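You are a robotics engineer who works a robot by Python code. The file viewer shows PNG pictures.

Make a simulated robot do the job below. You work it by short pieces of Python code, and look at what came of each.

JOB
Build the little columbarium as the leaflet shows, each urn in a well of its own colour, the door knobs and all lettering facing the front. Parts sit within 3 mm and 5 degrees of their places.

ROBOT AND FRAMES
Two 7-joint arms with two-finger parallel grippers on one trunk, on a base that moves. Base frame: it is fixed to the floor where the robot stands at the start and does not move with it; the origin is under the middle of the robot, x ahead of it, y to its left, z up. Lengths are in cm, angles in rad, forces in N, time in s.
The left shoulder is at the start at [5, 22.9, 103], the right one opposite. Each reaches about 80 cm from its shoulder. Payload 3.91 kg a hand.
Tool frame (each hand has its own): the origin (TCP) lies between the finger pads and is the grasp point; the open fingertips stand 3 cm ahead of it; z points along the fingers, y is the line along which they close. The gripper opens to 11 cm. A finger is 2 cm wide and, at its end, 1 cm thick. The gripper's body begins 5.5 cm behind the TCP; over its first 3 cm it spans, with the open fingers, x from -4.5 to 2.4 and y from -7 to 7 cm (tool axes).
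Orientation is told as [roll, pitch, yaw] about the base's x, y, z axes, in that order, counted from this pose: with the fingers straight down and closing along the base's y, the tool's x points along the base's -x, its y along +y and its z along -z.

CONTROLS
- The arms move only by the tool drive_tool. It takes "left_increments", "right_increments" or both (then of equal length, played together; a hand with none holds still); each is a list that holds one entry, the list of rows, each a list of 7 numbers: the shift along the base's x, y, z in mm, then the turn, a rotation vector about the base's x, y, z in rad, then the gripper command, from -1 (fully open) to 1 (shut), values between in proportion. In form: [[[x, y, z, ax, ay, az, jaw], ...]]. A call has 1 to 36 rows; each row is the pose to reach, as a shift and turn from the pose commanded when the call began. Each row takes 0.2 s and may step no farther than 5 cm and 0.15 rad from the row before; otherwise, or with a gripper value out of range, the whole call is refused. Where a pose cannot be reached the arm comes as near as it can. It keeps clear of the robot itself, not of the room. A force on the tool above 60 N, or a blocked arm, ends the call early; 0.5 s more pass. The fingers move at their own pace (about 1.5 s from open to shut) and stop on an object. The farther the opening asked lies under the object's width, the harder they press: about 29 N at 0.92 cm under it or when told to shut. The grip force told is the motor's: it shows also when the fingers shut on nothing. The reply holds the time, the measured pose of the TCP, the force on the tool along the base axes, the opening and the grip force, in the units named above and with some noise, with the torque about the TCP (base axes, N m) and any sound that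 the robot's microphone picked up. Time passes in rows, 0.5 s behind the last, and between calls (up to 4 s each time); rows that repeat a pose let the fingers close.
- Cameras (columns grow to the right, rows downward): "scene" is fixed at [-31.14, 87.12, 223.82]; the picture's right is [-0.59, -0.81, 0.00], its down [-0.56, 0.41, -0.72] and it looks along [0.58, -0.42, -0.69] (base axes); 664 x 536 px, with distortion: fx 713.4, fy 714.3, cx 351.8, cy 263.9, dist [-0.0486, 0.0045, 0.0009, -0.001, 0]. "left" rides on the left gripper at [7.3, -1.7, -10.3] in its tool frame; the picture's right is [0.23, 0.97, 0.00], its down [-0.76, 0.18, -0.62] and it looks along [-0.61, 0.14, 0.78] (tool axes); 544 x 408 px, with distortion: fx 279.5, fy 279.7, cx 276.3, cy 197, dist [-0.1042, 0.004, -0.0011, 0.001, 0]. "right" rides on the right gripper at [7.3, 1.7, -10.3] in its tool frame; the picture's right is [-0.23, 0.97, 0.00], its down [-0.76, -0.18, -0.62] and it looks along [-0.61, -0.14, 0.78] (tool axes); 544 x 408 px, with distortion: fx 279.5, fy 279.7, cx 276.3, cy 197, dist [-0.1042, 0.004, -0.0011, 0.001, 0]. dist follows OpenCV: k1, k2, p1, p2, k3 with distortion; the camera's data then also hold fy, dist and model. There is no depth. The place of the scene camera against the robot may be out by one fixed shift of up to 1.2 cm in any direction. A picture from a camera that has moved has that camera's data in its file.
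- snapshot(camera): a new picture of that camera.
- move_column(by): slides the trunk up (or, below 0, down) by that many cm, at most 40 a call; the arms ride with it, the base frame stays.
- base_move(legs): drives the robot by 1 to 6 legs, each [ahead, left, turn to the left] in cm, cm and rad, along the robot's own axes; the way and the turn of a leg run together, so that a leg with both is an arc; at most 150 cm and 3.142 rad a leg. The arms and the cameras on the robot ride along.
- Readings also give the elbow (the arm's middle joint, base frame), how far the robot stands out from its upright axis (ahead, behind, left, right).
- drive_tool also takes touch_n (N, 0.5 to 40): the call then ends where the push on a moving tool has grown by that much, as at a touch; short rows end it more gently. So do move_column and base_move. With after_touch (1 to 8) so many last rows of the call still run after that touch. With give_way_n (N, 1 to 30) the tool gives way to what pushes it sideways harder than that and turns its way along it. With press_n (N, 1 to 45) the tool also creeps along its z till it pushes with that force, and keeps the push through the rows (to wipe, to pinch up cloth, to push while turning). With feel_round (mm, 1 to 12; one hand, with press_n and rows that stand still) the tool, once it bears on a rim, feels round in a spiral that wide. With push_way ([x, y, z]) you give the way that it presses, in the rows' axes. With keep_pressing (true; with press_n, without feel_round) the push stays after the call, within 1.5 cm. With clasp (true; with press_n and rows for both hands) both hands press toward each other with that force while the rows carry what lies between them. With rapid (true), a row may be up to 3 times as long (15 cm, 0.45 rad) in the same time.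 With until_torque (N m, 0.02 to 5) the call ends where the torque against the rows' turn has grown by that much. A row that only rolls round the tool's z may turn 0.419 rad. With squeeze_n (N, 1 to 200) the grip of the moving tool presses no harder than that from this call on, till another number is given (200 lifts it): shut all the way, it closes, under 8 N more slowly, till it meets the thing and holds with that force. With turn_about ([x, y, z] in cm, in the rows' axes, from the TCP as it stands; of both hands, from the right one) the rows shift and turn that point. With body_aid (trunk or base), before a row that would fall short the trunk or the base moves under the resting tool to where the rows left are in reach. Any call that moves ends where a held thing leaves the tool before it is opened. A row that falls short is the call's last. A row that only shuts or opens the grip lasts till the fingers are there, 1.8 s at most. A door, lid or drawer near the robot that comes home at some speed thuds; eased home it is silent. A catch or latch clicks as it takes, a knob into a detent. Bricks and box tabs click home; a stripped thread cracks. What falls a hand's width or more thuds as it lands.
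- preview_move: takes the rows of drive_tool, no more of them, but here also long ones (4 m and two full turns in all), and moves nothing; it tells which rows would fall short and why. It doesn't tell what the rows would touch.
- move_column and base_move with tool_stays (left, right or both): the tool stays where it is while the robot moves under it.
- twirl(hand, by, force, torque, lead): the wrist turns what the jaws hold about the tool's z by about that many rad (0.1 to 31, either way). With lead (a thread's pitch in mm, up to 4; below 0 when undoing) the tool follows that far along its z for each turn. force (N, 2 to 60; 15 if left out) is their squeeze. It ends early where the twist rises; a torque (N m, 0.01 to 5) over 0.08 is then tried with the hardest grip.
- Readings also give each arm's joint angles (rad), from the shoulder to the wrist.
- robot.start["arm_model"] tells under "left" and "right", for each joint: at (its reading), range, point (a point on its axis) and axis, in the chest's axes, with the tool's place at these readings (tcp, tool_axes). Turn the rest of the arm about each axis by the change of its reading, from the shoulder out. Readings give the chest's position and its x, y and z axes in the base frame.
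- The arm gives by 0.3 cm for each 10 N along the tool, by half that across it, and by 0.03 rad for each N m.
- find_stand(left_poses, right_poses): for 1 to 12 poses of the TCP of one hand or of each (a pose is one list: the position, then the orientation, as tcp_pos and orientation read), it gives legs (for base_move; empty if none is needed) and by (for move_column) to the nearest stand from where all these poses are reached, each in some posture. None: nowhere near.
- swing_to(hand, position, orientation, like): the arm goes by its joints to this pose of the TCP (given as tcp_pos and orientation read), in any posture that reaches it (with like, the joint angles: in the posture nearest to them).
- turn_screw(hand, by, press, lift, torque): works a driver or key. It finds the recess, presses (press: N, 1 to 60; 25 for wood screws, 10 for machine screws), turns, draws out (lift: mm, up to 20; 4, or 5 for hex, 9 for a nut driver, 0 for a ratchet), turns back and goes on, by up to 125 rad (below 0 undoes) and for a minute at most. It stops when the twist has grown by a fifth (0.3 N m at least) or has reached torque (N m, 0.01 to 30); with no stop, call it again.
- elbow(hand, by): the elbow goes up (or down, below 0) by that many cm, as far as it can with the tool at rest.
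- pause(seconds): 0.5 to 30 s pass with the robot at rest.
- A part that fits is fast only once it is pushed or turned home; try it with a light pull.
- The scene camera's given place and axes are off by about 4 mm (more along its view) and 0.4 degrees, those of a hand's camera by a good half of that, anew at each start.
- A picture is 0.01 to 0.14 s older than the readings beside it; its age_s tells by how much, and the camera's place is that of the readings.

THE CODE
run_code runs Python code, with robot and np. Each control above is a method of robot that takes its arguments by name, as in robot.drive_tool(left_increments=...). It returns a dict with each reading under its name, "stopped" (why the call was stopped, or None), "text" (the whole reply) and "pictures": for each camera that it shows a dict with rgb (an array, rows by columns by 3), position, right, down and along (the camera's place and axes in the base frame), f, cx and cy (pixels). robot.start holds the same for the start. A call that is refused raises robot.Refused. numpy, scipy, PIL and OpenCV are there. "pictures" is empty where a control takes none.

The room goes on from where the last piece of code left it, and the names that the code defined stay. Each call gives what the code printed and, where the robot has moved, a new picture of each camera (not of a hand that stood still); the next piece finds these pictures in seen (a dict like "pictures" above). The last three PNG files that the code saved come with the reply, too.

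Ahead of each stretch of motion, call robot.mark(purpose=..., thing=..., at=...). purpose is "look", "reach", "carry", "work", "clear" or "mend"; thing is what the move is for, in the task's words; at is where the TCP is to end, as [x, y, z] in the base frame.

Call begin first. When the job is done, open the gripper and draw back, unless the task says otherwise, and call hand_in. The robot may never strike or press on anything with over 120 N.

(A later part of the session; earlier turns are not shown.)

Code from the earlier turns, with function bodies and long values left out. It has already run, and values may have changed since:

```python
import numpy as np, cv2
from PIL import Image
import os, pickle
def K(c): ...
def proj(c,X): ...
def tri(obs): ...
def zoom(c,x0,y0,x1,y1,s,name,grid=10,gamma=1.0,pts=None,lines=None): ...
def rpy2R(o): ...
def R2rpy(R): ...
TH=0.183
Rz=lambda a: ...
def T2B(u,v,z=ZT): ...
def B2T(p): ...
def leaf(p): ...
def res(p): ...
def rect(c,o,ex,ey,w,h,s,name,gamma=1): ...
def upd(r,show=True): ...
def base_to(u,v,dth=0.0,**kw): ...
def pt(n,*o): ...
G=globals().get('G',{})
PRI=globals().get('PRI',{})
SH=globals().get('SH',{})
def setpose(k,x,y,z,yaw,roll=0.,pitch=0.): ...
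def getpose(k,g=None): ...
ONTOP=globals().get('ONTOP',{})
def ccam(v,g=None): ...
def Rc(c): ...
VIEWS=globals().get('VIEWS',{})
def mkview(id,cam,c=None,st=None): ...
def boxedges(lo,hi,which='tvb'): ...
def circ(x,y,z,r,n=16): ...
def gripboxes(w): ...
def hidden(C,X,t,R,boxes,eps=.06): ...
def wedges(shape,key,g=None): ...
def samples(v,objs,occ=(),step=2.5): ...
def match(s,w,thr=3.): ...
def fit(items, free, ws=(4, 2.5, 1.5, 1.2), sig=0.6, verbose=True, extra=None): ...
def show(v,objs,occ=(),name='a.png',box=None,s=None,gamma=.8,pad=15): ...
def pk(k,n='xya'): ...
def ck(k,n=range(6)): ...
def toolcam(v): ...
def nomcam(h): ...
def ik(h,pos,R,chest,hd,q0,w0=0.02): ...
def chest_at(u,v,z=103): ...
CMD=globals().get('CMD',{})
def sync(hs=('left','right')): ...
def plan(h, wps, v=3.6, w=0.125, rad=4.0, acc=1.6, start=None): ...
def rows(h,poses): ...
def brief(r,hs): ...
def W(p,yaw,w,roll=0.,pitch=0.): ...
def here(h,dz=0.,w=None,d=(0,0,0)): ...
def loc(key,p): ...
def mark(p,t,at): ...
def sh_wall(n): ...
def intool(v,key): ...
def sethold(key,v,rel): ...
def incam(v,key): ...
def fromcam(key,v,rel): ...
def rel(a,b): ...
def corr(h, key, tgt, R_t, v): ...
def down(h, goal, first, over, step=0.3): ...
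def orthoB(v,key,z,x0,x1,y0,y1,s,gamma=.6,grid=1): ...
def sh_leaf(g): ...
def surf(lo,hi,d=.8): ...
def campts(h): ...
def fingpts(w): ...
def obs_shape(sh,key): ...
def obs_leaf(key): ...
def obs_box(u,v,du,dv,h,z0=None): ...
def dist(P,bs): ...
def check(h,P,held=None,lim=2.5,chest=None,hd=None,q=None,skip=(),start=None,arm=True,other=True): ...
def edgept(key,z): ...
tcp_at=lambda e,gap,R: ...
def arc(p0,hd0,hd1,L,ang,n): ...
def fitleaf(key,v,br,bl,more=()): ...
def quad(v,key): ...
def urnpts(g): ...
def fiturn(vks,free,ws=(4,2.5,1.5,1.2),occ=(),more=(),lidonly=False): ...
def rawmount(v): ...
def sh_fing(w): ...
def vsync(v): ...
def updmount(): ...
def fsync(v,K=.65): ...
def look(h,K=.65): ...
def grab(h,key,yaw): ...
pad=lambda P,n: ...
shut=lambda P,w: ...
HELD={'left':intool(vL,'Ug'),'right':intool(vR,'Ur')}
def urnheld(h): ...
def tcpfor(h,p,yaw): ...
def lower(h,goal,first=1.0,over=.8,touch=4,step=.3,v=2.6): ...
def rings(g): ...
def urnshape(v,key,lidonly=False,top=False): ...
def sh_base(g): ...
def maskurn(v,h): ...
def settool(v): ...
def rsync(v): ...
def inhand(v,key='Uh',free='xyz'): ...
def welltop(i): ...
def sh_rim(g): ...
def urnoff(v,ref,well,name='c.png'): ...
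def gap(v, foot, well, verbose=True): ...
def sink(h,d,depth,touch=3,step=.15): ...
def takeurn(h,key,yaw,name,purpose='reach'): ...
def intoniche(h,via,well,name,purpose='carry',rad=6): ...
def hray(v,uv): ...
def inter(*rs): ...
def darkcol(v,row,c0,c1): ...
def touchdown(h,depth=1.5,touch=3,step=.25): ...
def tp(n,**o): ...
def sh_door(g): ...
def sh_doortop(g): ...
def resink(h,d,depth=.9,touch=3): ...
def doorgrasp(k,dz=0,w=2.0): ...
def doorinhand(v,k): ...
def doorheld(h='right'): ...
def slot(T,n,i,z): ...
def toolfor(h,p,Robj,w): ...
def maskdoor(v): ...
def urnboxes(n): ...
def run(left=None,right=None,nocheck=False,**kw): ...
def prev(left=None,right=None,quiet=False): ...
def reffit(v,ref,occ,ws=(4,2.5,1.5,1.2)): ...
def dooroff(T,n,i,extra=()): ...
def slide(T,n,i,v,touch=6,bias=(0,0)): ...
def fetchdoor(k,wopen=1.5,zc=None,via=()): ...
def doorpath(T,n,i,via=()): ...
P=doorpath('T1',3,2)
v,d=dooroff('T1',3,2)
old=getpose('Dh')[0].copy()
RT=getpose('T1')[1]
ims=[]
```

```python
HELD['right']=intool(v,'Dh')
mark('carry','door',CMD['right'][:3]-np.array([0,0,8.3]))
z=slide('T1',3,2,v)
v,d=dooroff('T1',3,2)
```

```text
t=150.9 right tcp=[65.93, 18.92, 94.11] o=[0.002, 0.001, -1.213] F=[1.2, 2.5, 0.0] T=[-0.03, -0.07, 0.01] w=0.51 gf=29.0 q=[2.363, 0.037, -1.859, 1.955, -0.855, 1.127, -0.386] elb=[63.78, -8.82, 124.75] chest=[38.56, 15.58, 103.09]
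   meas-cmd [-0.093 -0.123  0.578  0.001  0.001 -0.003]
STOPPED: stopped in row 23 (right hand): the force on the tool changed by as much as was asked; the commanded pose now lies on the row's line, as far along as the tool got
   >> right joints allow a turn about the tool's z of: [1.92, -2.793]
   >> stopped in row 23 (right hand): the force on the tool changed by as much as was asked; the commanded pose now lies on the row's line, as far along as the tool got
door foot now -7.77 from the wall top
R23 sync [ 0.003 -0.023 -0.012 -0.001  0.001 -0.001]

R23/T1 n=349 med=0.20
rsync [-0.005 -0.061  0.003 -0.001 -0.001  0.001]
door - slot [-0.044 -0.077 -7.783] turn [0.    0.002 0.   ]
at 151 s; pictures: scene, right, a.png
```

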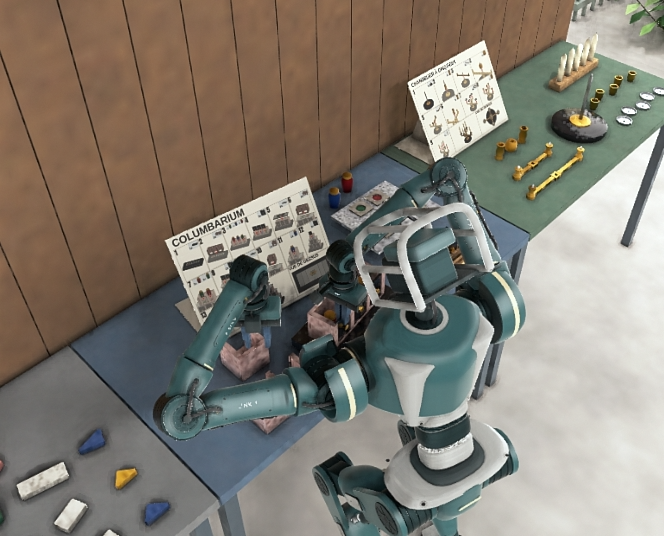

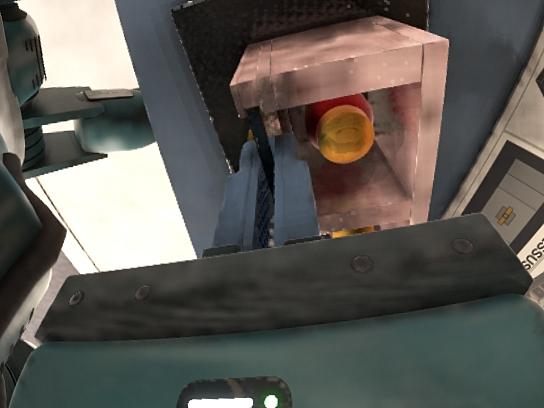

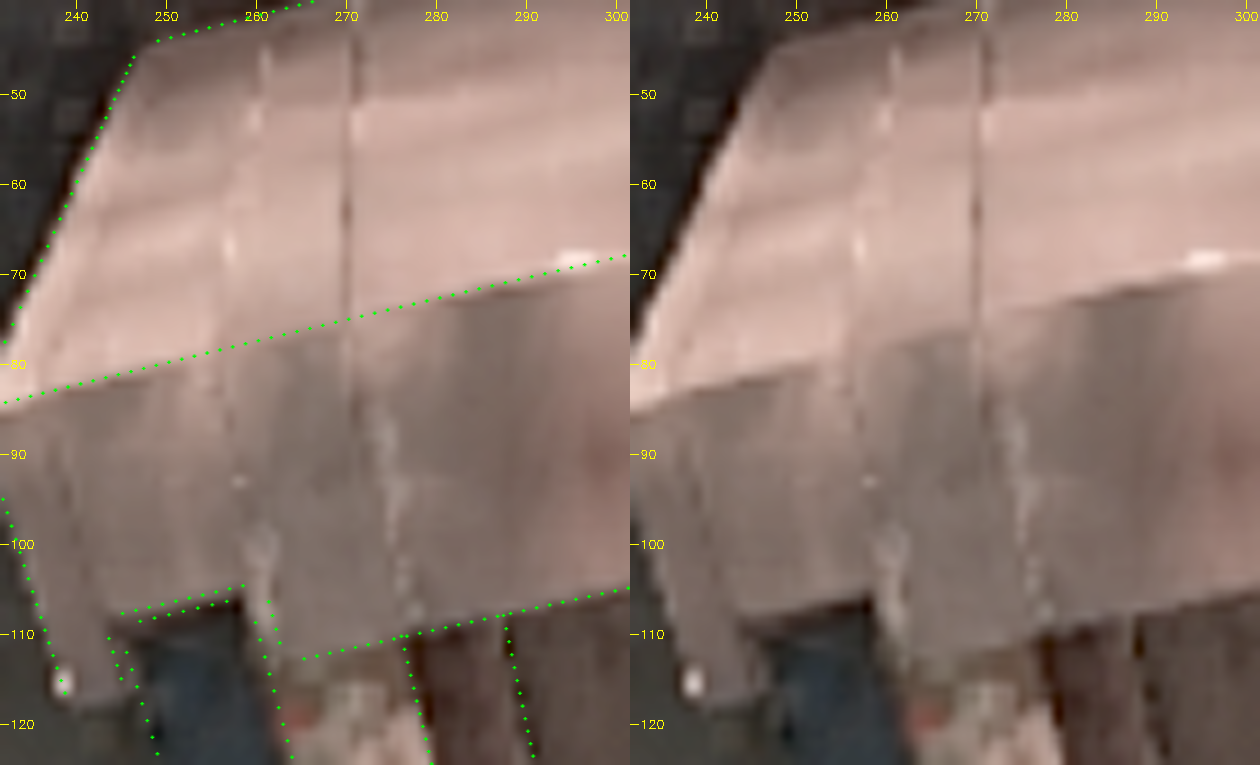

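```python
ctr=T2B(37,-35,83.5)
out=[]
for id,vv in VIEWS.items():
    c=ccam(vv); 
    q=(np.array([T2B(42,-35.5,84),T2B(31,-30,84),T2B(31,-45.5,84)])-c['position'])@Rc(c).T
    uv=proj(c,np.array([T2B(42,-35.5,84),T2B(31,-30,84),T2B(31,-45.5,84)]))
    H,Wd=vv['rgb'].shape[:2]
    ok=[(q[i,2]>0) and np.hypot(q[i,0],q[i,1])<1.5*q[i,2] and 0<uv[i,0]<Wd and 0<uv[i,1]<(H if id[0]=='S' else 260) for i in range(3)]
    if any(ok): out.append(id); print(id,ok,np.round(B2T(c['position']),1),np.round(uv).astype(int).tolist())
```

```text
S0 [np.True_, np.True_, np.True_] [-73.4  94.5 224.5] [[370, 204], [385, 228], [418, 205]]
S1 [np.True_, np.True_, np.True_] [-73.4  94.5 224.5] [[370, 204], [385, 228], [418, 205]]
R1 [np.False_, np.True_, np.True_] [ -8.2 -12.4 121.9] [[227, 277], [234, 242], [166, 253]]
L2 [np.True_, np.True_, np.False_] [ 15.7  18.1 123.2] [[10, 184], [1, 132], [-49, 141]]
R2 [np.False_, np.True_, np.True_] [  1.   -9.3 122. ] [[258, 262], [253, 221], [189, 246]]
S2 [np.True_, np.True_, np.True_] [-73.4  94.5 224.5] [[370, 204], [385, 228], [418, 205]]
R3 [np.True_, np.True_, np.True_] [ 12.6 -38.4 110. ] [[459, 187], [470, 90], [341, 179]]
S3 [np.True_, np.True_, np.True_] [-73.4  94.5 224.5] [[370, 204], [385, 228], [418, 205]]
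S4 [np.True_, np.True_, np.True_] [-73.4  94.5 224.5] [[370, 204], [385, 228], [418, 205]]
S5 [np.True_, np.True_, np.True_] [-73.4  94.5 224.5] [[370, 204], [385, 228], [418, 205]]
S6 [np.True_, np.True_, np.True_] [-73.4  94.5 224.5] [[370, 204], [385, 228], [418, 205]]
S7 [np.True_, np.True_, np.True_] [-73.4  94.5 224.5] [[370, 204], [385, 228], [418, 205]]
R4 [np.True_, np.True_, np.True_] [ 12.8 -38.7 104.8] [[482, 213], [504, 107], [351, 206]]
R5 [np.True_, np.True_, np.True_] [ 13.  -38.8 100.7] [[506, 239], [539, 125], [361, 235]]
L14 [np.True_, np.True_, np.False_] [  9.5  -7.  114.4] [[9, 165], [36, 108], [-51, 78]]
R6 [np.True_, np.True_, np.True_] [  6.6 -25.1 114.7] [[325, 251], [331, 193], [238, 231]]
S8 [np.True_, np.True_, np.True_] [-73.4  94.5 224.5] [[370, 204], [385, 228], [418, 205]]
R7 [np.True_, np.True_, np.True_] [  6.6 -25.2 114.7] [[325, 251], [331, 193], [238, 231]]
L18 [np.False_, np.True_, np.False_] [ -1.2  -9.  100.5] [[-3, 212], [7, 179], [-77, 146]]
L20 [np.False_, np.True_, np.False_] [  4.8  -5.1 113.7] [[-24, 151], [1, 101], [-62, 71]]
R8 [np.True_, np.True_, np.False_] [  6.4  11.2 113.8] [[35, 255], [25, 209], [-36, 211]]
S9 [np.True_, np.True_, np.True_] [-73.4  94.5 224.5] [[370, 204], [385, 228], [418, 205]]
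S10 [np.True_, np.True_, np.True_] [-73.4  94.5 224.5] [[370, 204], [385, 228], [418, 205]]
R11 [np.True_, np.True_, np.True_] [ 10.  -21.5 114. ] [[253, 249], [263, 189], [164, 215]]
S11 [np.True_, np.True_, np.True_] [-73.4  94.5 224.5] [[370, 204], [385, 228], [418, 205]]
S12 [np.True_, np.True_, np.True_] [-73.4  94.5 224.5] [[370, 204], [385, 228], [418, 205]]
R12 [np.False_, np.False_, np.True_] [  8.  -18.1 105.5] [[617, 137], [559, 99], [514, 223]]
R13 [np.False_, np.False_, np.True_] [  8.  -18.1 100.9] [[638, 162], [598, 124], [539, 253]]
S13 [np.True_, np.True_, np.True_] [-73.4  94.5 224.5] [[370, 204], [385, 228], [418, 205]]
R15 [np.True_, np.True_, np.False_] [  9.4   2.5 114.9] [[491, 236], [438, 220], [419, 278]]
R16 [np.True_, np.True_, np.False_] [ 13.    3.  112.5] [[452, 259], [399, 241], [379, 295]]
at 151 s; pictures: none, as the robot has not moved
```

```python
zoom(VIEWS['R3'],260,0,544,270,4,'a.png',gamma=.7,grid=20)
zoom(VIEWS['R11'],100,100,400,290,4,'b.png',gamma=.7,grid=20)
zoom(VIEWS['R5'],260,0,544,270,4,'c.png',gamma=.7,grid=20)
```

```text
at 151 s; pictures: a.png, b.png, c.png
```

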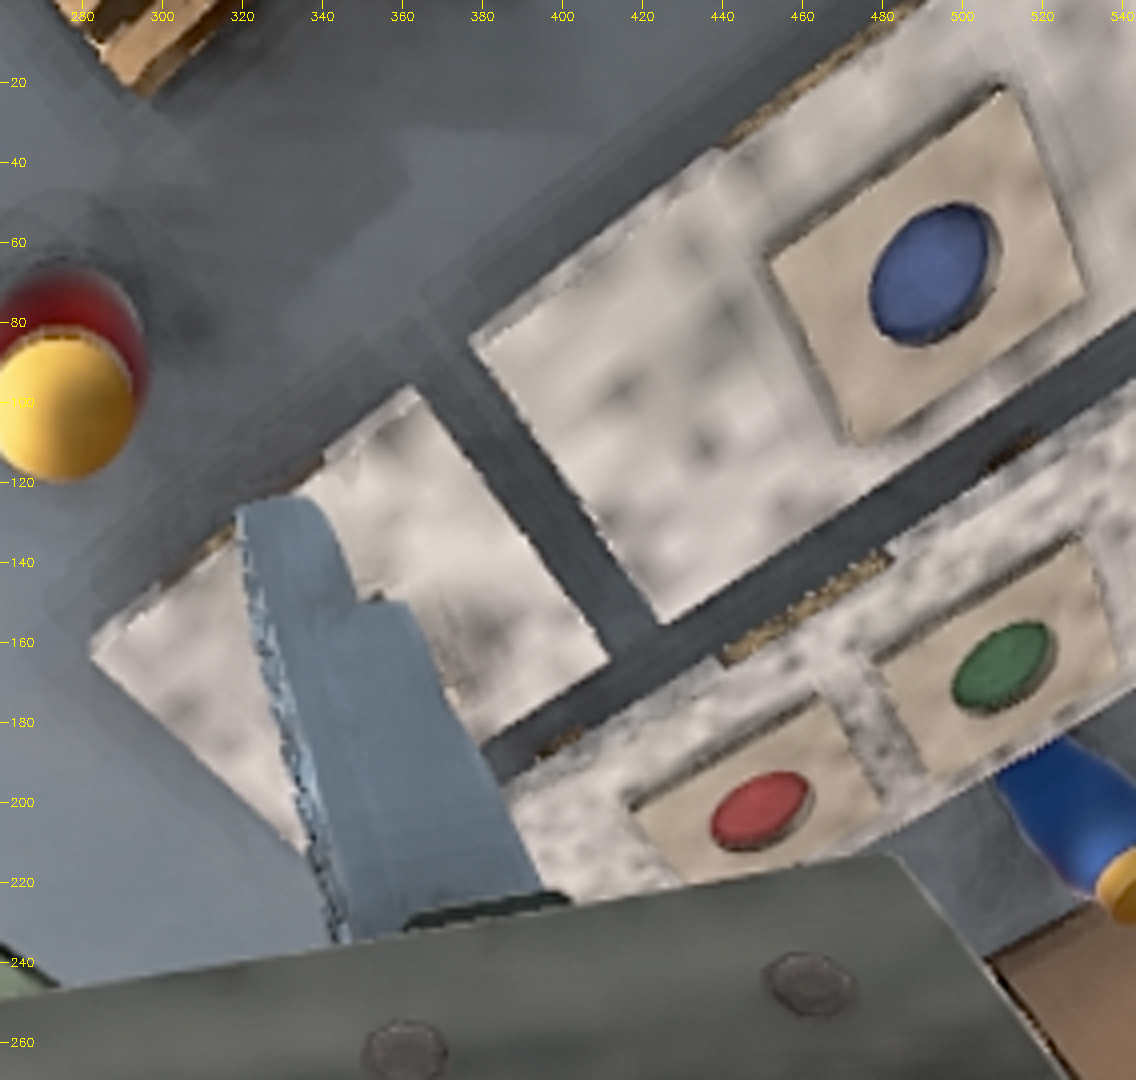

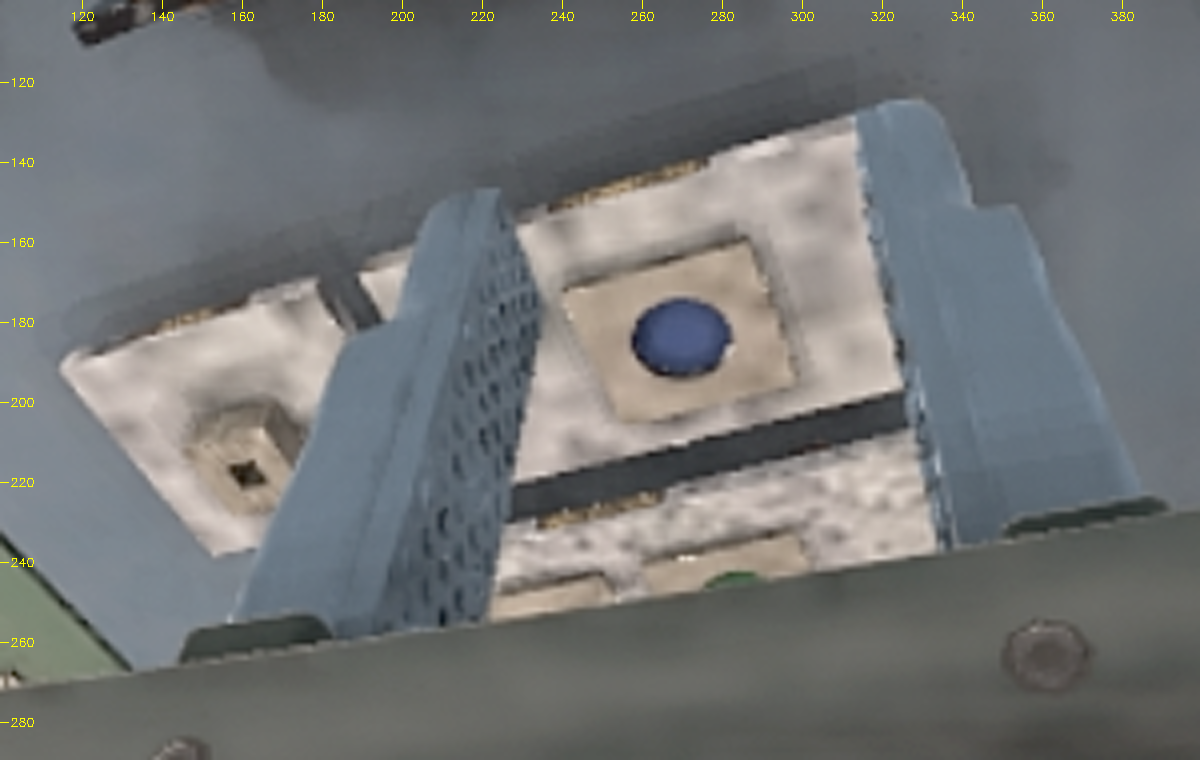

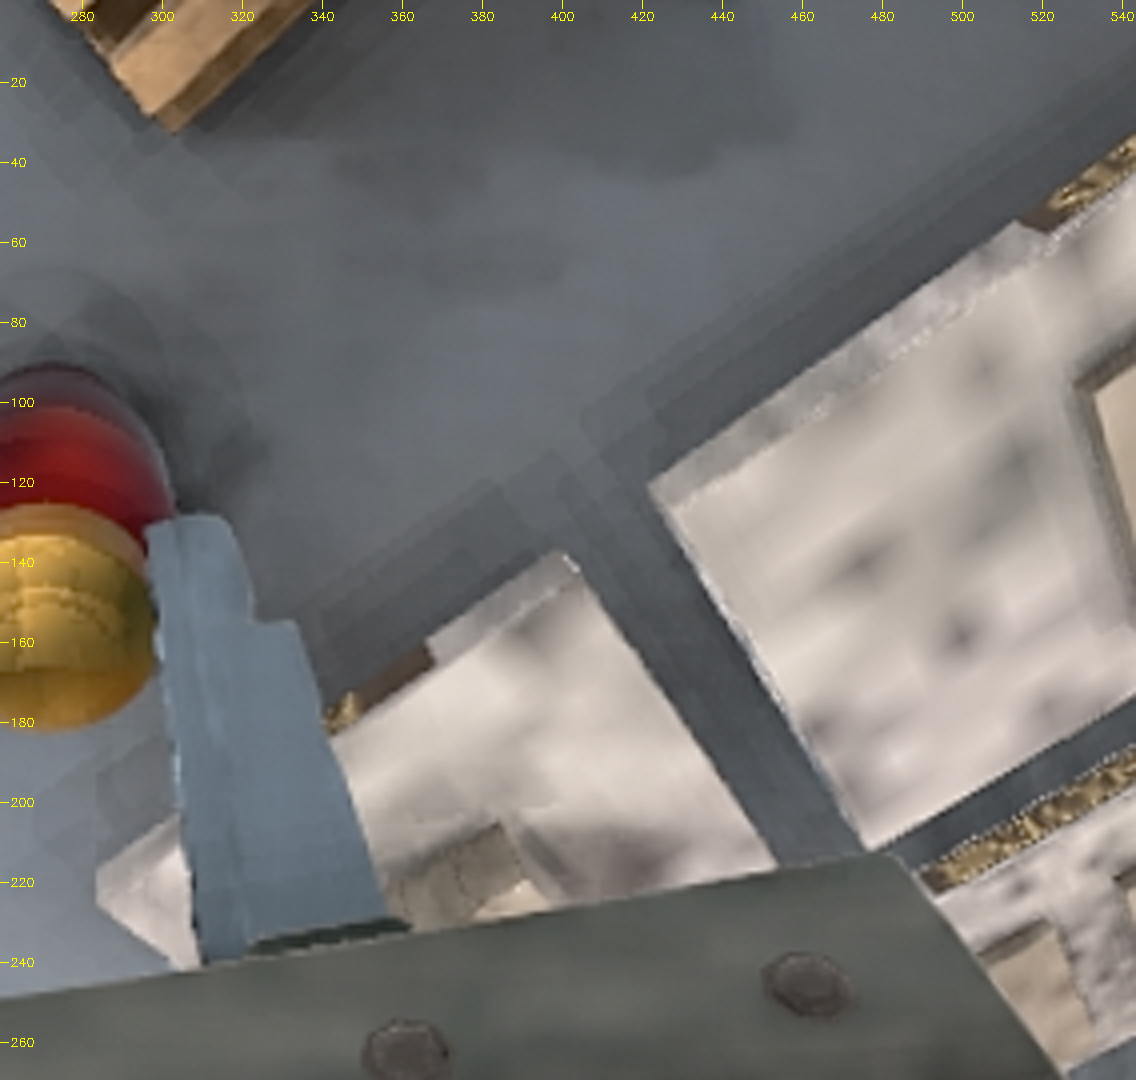

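```python
def T3(name,**o):
    r=tri([(ccam(VIEWS[k]),uv) for k,uv in o.items()]); 
    p=r[0] if isinstance(r,tuple) else r
    print(name,np.round(B2T(p),2),np.round(p[2]-G['zt'],2),r[1] if isinstance(r,tuple) else ''); return p
T3('pad2 RF',R3=(451,64),R11=(240,173),R5=(532,99))
T3('pad2 LF',R3=(511,22),R11=(285,160))
T3('pad2 LB',R3=(530,74),R11=(299,195))
T3('pad2 RB',R3=(473,111),R11=(255,206))
T3('s2 RF',R3=(379,86),R11=(189,168),R5=(426,128))
T3('s2 RB',R3=(425,155),R5=(475,213))
T3('roof LF',R3=(365,99),R11=(179,171),R5=(404,143))
T3('roof RF',R3=(282,163),R11=(115,192),R5=(284,225))
T3('roof LB',R3=(412,164),R11=(179,171)) if 0 else None
zoom(VIEWS['R6'],180,120,430,290,4,'a.png',gamma=.7,grid=20)
zoom(VIEWS['R15'],350,150,544,290,5,'b.png',gamma=.7,grid=20)
zoom(VIEWS['S0'],320,160,440,260,9,'c.png',gamma=.7,grid=10)
```

```text
pad2 RF [ 26.31 -31.17  86.27] 4.26 [array([1.3, 1.2]), array([-0.4, -0.5]), array([-0.7, -1.1])]
pad2 LF [ 26.28 -25.52  86.33] 4.33 [array([0.1, 0.1]), array([-0. , -0.1])]
pad2 LB [ 31.9  -25.34  86.11] 4.11 [array([0.1, 0.1]), array([-0. , -0.1])]
pad2 RB [ 31.7  -31.25  86.22] 4.22 [array([0.6, 0.9]), array([-0.2, -0.7])]
s2 RF [ 24.   -36.91  85.82] 3.82 [array([0.3, 1.2]), array([-0.3, -0.3]), array([ 0.4, -1.2])]
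s2 RB [ 32.83 -37.    86.22] 4.22 [array([-0.6,  0.5]), array([ 0.9, -0.6])]
roof LF [ 24.17 -38.43  85.61] 3.61 [array([0. , 0.1]), array([-0. ,  0.1]), array([-0.1, -0.4])]
roof RF [ 24.1  -48.32  85.75] 3.75 [array([0.5, 0.9]), array([-0.4, -0.7]), array([ 0.4, -0.3])]
at 151 s; pictures: a.png, b.png, c.png
```

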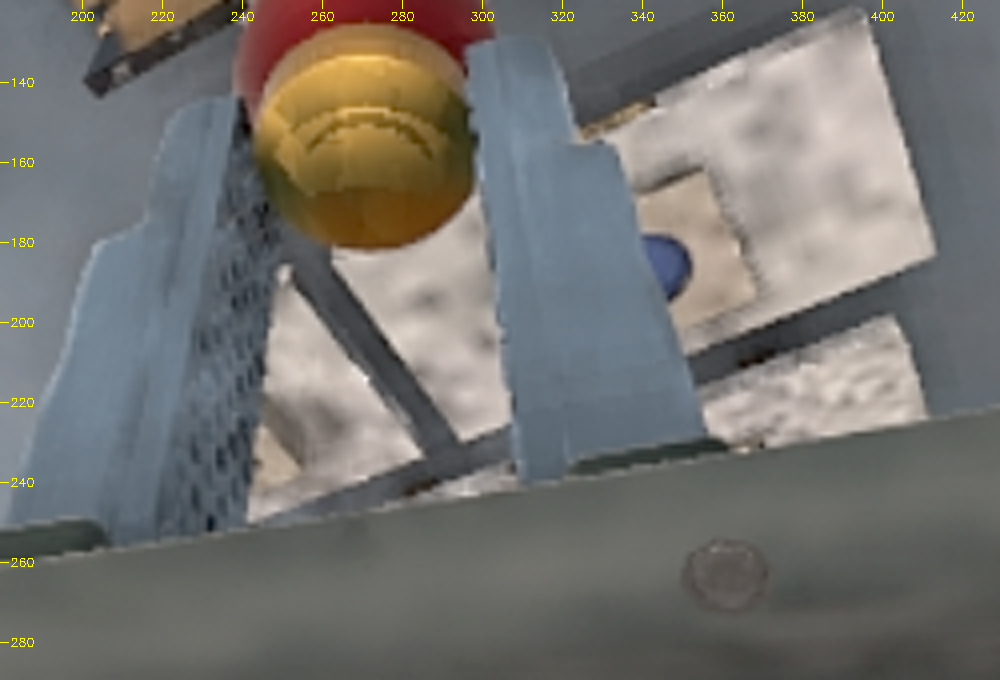

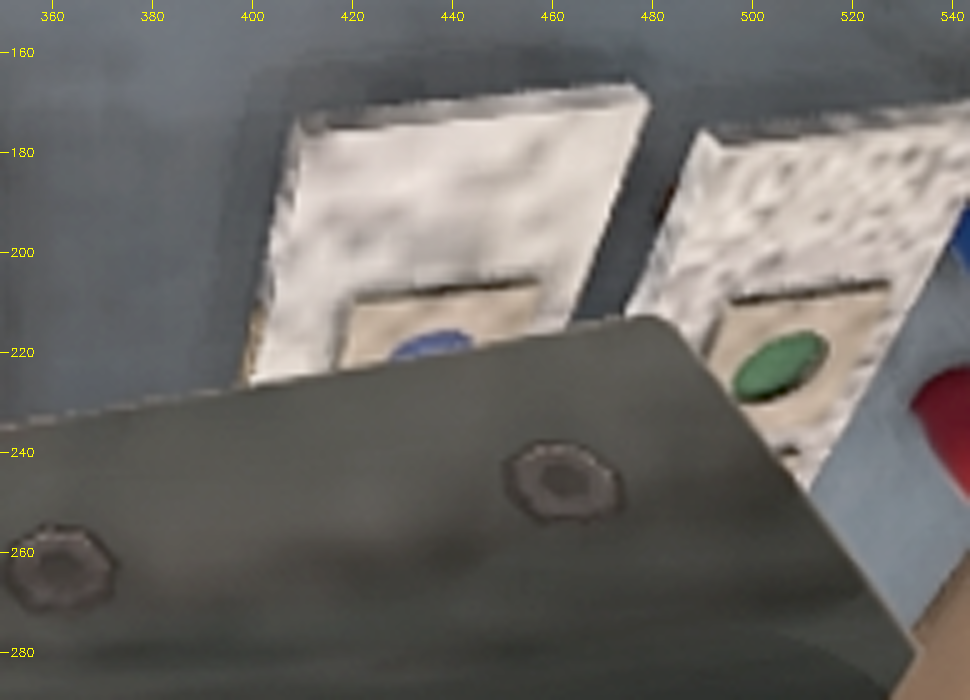

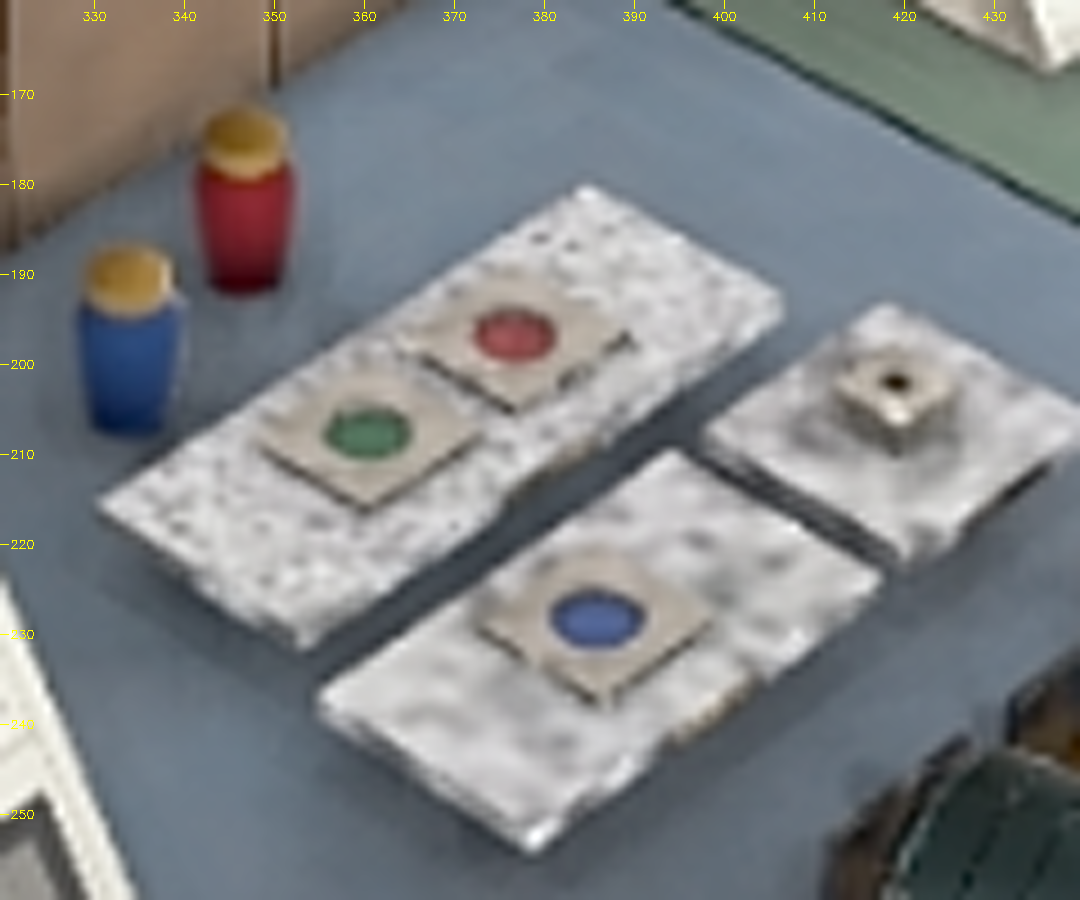

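```python
G.update(sf=5.0,sb=4.1,sov=1.2,st=1.0,sph=.5,bsx=1.6,bsy=1.6,bsh=2.0,hole=.45,bsc=-.3)
def sh_slab(n):
    def f(g):
        Wd=n*g['pitch']/2+g['sov']; lo,hi=(-g['sf'],-Wd,0),(g['sb'],Wd,g['st']); E=boxedges(lo,hi); B=[(lo,hi)]
        if n>1:
            for i in range(n-1):
                y=(i-(n-2)/2)*g['pitch']; lo,hi=(-g['padx']/2,y-g['pady']/2,g['st']),(g['padx']/2,y+g['pady']/2,g['st']+g['sph'])
                E+=boxedges(lo,hi,'t')+circ(g['wellx'],y,hi[2],g['wellr']); B.append((lo,hi))
        else:
            lo,hi=(g['bsc']-g['bsx'],-g['bsy'],g['st']),(g['bsc']+g['bsx'],g['bsy'],g['st']+g['bsh']); E+=boxedges(lo,hi); B.append((lo,hi))
            E+=boxedges((g['bsc']-g['hole'],-g['hole'],0),(g['bsc']+g['hole'],g['hole'],hi[2]),'t')
        return E,B
    return f
for n in(1,2,3): SH[f's{n}']=sh_slab(n)
setpose('S2',*T2B(29.05,-28.35,G['zt']+2.75),TH); setpose('S1',*T2B(29.05,-43.4,G['zt']+2.75),TH); setpose('S3',*T2B(39.7,-33.7,G['zt']+2.75),TH)
SL=[('s1','S1'),('s2','S2'),('s3','S3')]
show(VIEWS['R3'],SL,name='a.png',box=(260,0,544,270),s=4); show(VIEWS['R11'],SL,name='b.png',box=(100,100,400,290),s=4); show(VIEWS['S0'],SL,name='c.png',box=(320,160,440,260),s=9)
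print(PRI.keys().__len__(), [ (k,v) for k,v in list(PRI.items())[:12]], ONTOP)
```

```text
393 [('left.0', (0.0, 0.2)), ('left.1', (0.0, 0.2)), ('left.2', (0.0, 0.2)), ('left.3', (0.0, 0.004)), ('left.4', (0.0, 0.004)), ('left.5', (0.0, 0.004)), ('right.0', (0.0, 0.2)), ('right.1', (0.0, 0.2)), ('right.2', (0.0, 0.2)), ('right.3', (0.0, 0.004)), ('right.4', (0.0, 0.004)), ('right.5', (0.0, 0.004))] {'B': <function <lambda> at 0x7fac30bd3560>, 'W1': <function <lambda> at 0x7fac30bd3600>, 'W2': <function <lambda> at 0x7fac30bd36a0>, 'W3': <function <lambda> at 0x7fac30bd3740>, 'W3g': <function <lambda> at 0x7fac30bd3740>, 'LF0': <function <lambda> at 0x7fac30bd3560>, 'LF1': <function <lambda> at 0x7fac30bd3560>, 'LF2': <function <lambda> at 0x7fac30bd3560>, 'LF3': <function <lambda> at 0x7fac30bd3560>, 'Ug': <function <lambda> at 0x7fac30bd3560>, 'Ur': <function <lambda> at 0x7fac30bd3560>, 'Ug0': <function <lambda> at 0x7fac30bd3560>, 'Ub': <function <lambda> at 0x7fac30bd3560>, 'Ug2': <function <lambda> at 0x7fac30bd3560>, 'D00': <function <lambda> at 0x7fac306ae7a0>, 'D01': <function <lambda> at 0x7fac306ae3e0>, 'D10': <function <lambda> at 0x7fac306ae480>, 'D11': <function <lambda> at 0x7fac306ae520>, 'D20': <function <lambda> at 0x7fac306ae5c0>, 'D21': <function <lambda> at 0x7fac306ae660>}
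at 151 s; pictures: a.png, b.png, c.png
```

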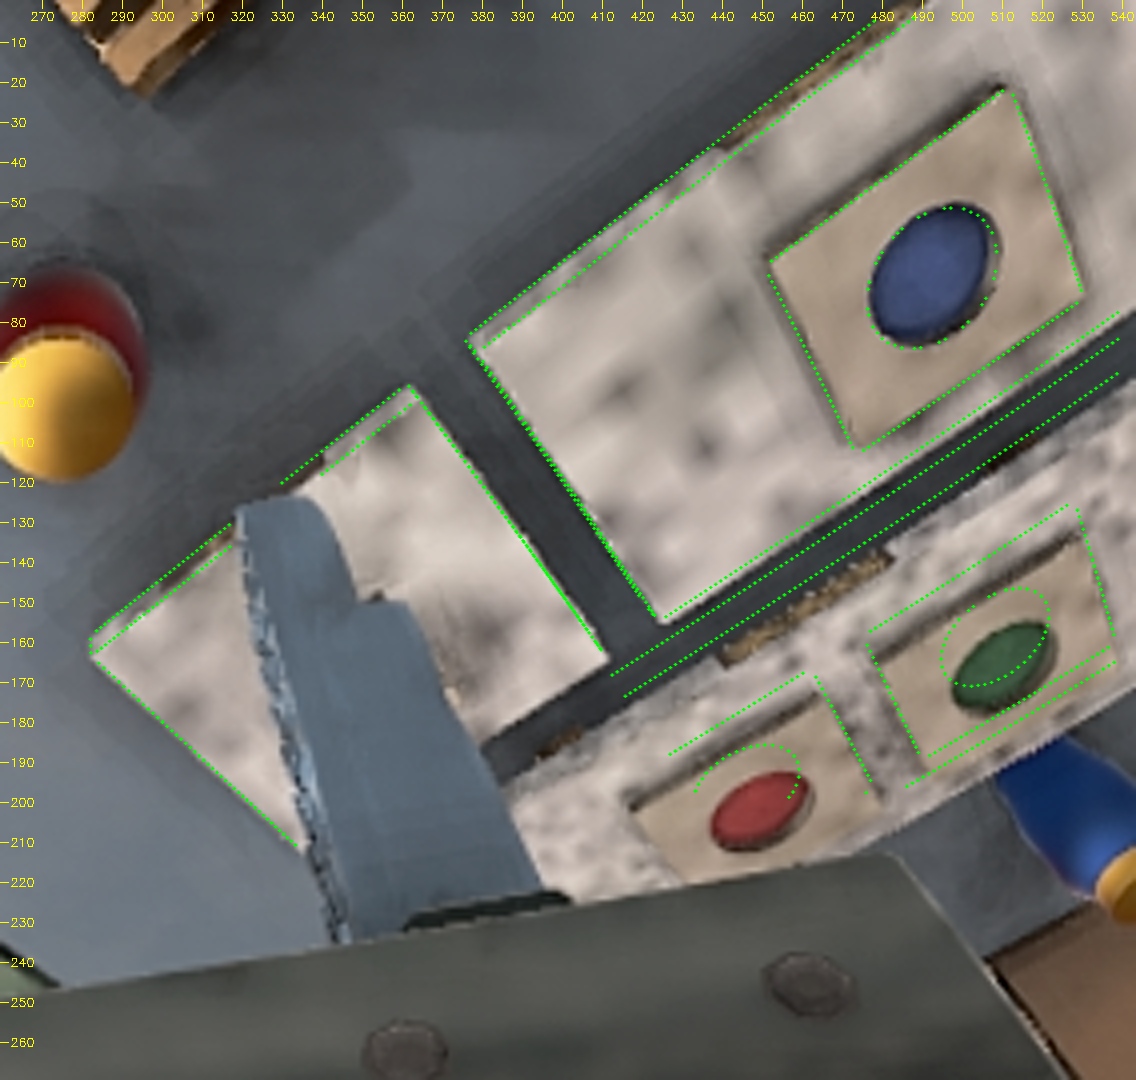

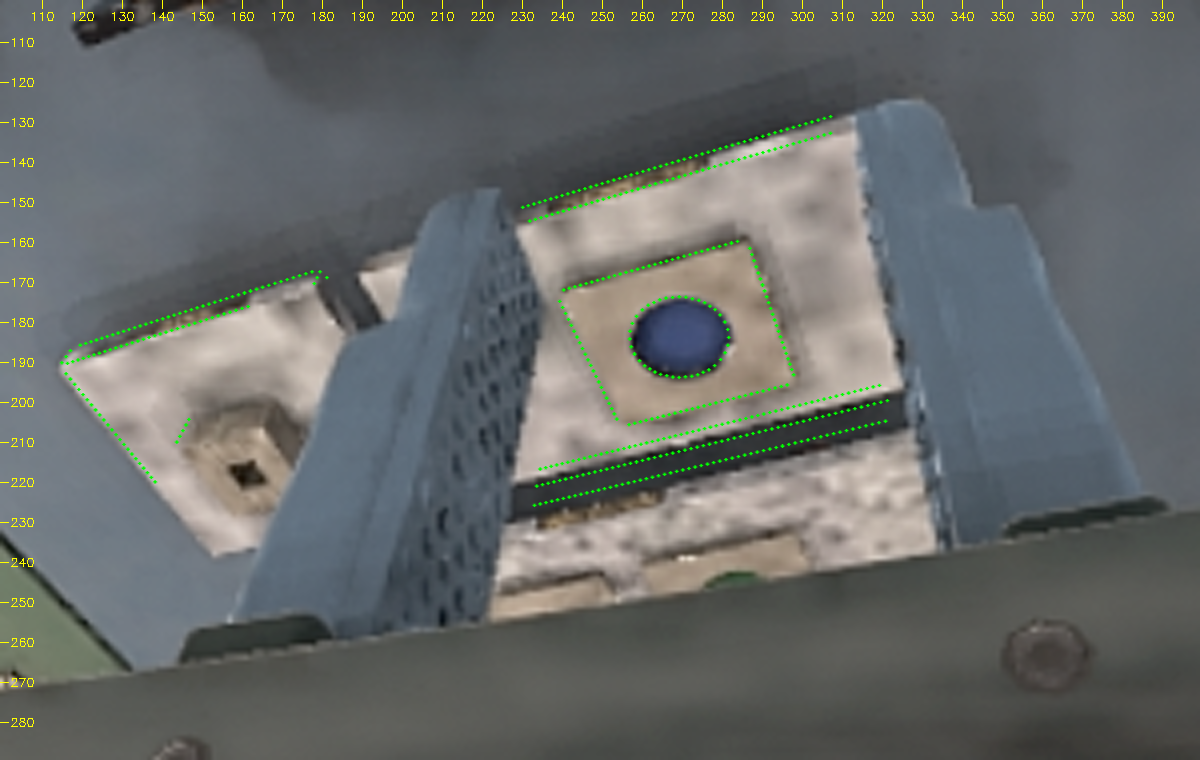

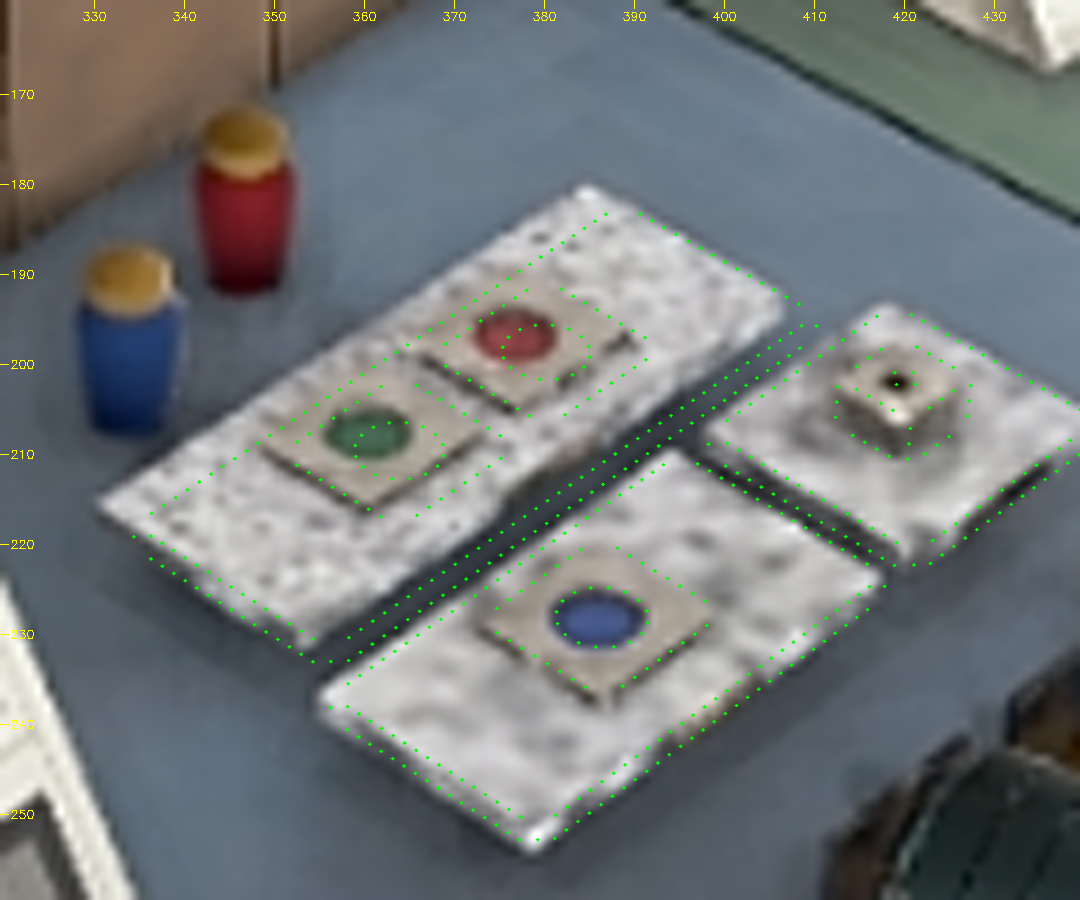

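```python
setpose('S3',*T2B(41.0,-33.7,G['zt']+2.75),TH); G.update(bsx=1.35,bsy=1.35,bsc=-.3,hole=.4)
G['slz']=2.75
for k in('S1','S2','S3'): ONTOP[k]=(lambda g:g['zt']+g['slz'])
print(ONTOP['D00'](G), G['D00.z'])
for k in('S1','S2','S3'): G[k+'.z']=0.
vs=[VIEWS[k] for k in('R3','R11','R4','R5','R15','R16','R2','R1','R8','R21','R12','S0')]
fit([(x,SL) for x in vs],pk('S1')+pk('S2')+pk('S3')+['slz','sf','sb','sov','st','bsx','bsy','bsc','bsh'],ws=(4,3,2,1.5,1.2))
for k in('S1','S2','S3'): print(k,B2T(getpose(k)[0]),G[k+'.a'])
show(VIEWS['R3'],SL,name='a.png',box=(260,0,544,270),s=4); show(VIEWS['R11'],SL,name='b.png',box=(100,100,400,290),s=4); show(VIEWS['R15'],SL,name='c.png',box=(350,150,544,290),s=5)
```

```text
82.5040627400549 0.0
slz=2.880(0.019) sf=5.006(0.015) sb=4.373(0.024) sov=1.259(0.007) st=0.854(0.016) bsx=1.654(0.167) bsy=1.606(0.156) bsc=-0.050(0.175) bsh=1.697(0.210)
R3/S1 n=151 med=0.20 | R3/S2 n=337 med=0.48 | R3/S3 n=235 med=0.26 | R11/S1 n=55 med=0.50 | R11/S2 n=169 med=0.42 | R11/S3 n=70 med=0.52 | R4/S1 n=148 med=0.18 | R4/S2 n=146 med=0.64 | R4/S3 n=89 med=0.60 | R5/S1 n=96 med=0.24 | R5/S2 n=65 med=0.50 | R15/S2 n=79 med=0.25 | R15/S3 n=44 med=0.23 | R16/S2 n=59 med=0.38 | R2/S1 n=35 med=0.46 | R2/S2 n=163 med=0.40 | R1/S1 n=10 med=0.61 | R1/S2 n=92 med=0.40 | R8/S2 n=151 med=0.32 | R8/S3 n=134 med=0.29 | R21/S2 n=175 med=0.55 | R12/S1 n=21 med=0.95 | R12/S2 n=182 med=0.53 | S0/S1 n=69 med=0.19 | S0/S2 n=107 med=0.23 | S0/S3 n=152 med=0.34
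S1 [ 29.048 -43.386  84.884] 0.18548107386558849
S2 [ 29.081 -28.251  84.884] 0.1784564424347522
S3 [ 40.991 -33.761  84.884] 0.1794047498519552
at 151 s; pictures: a.png, b.png, c.png
```

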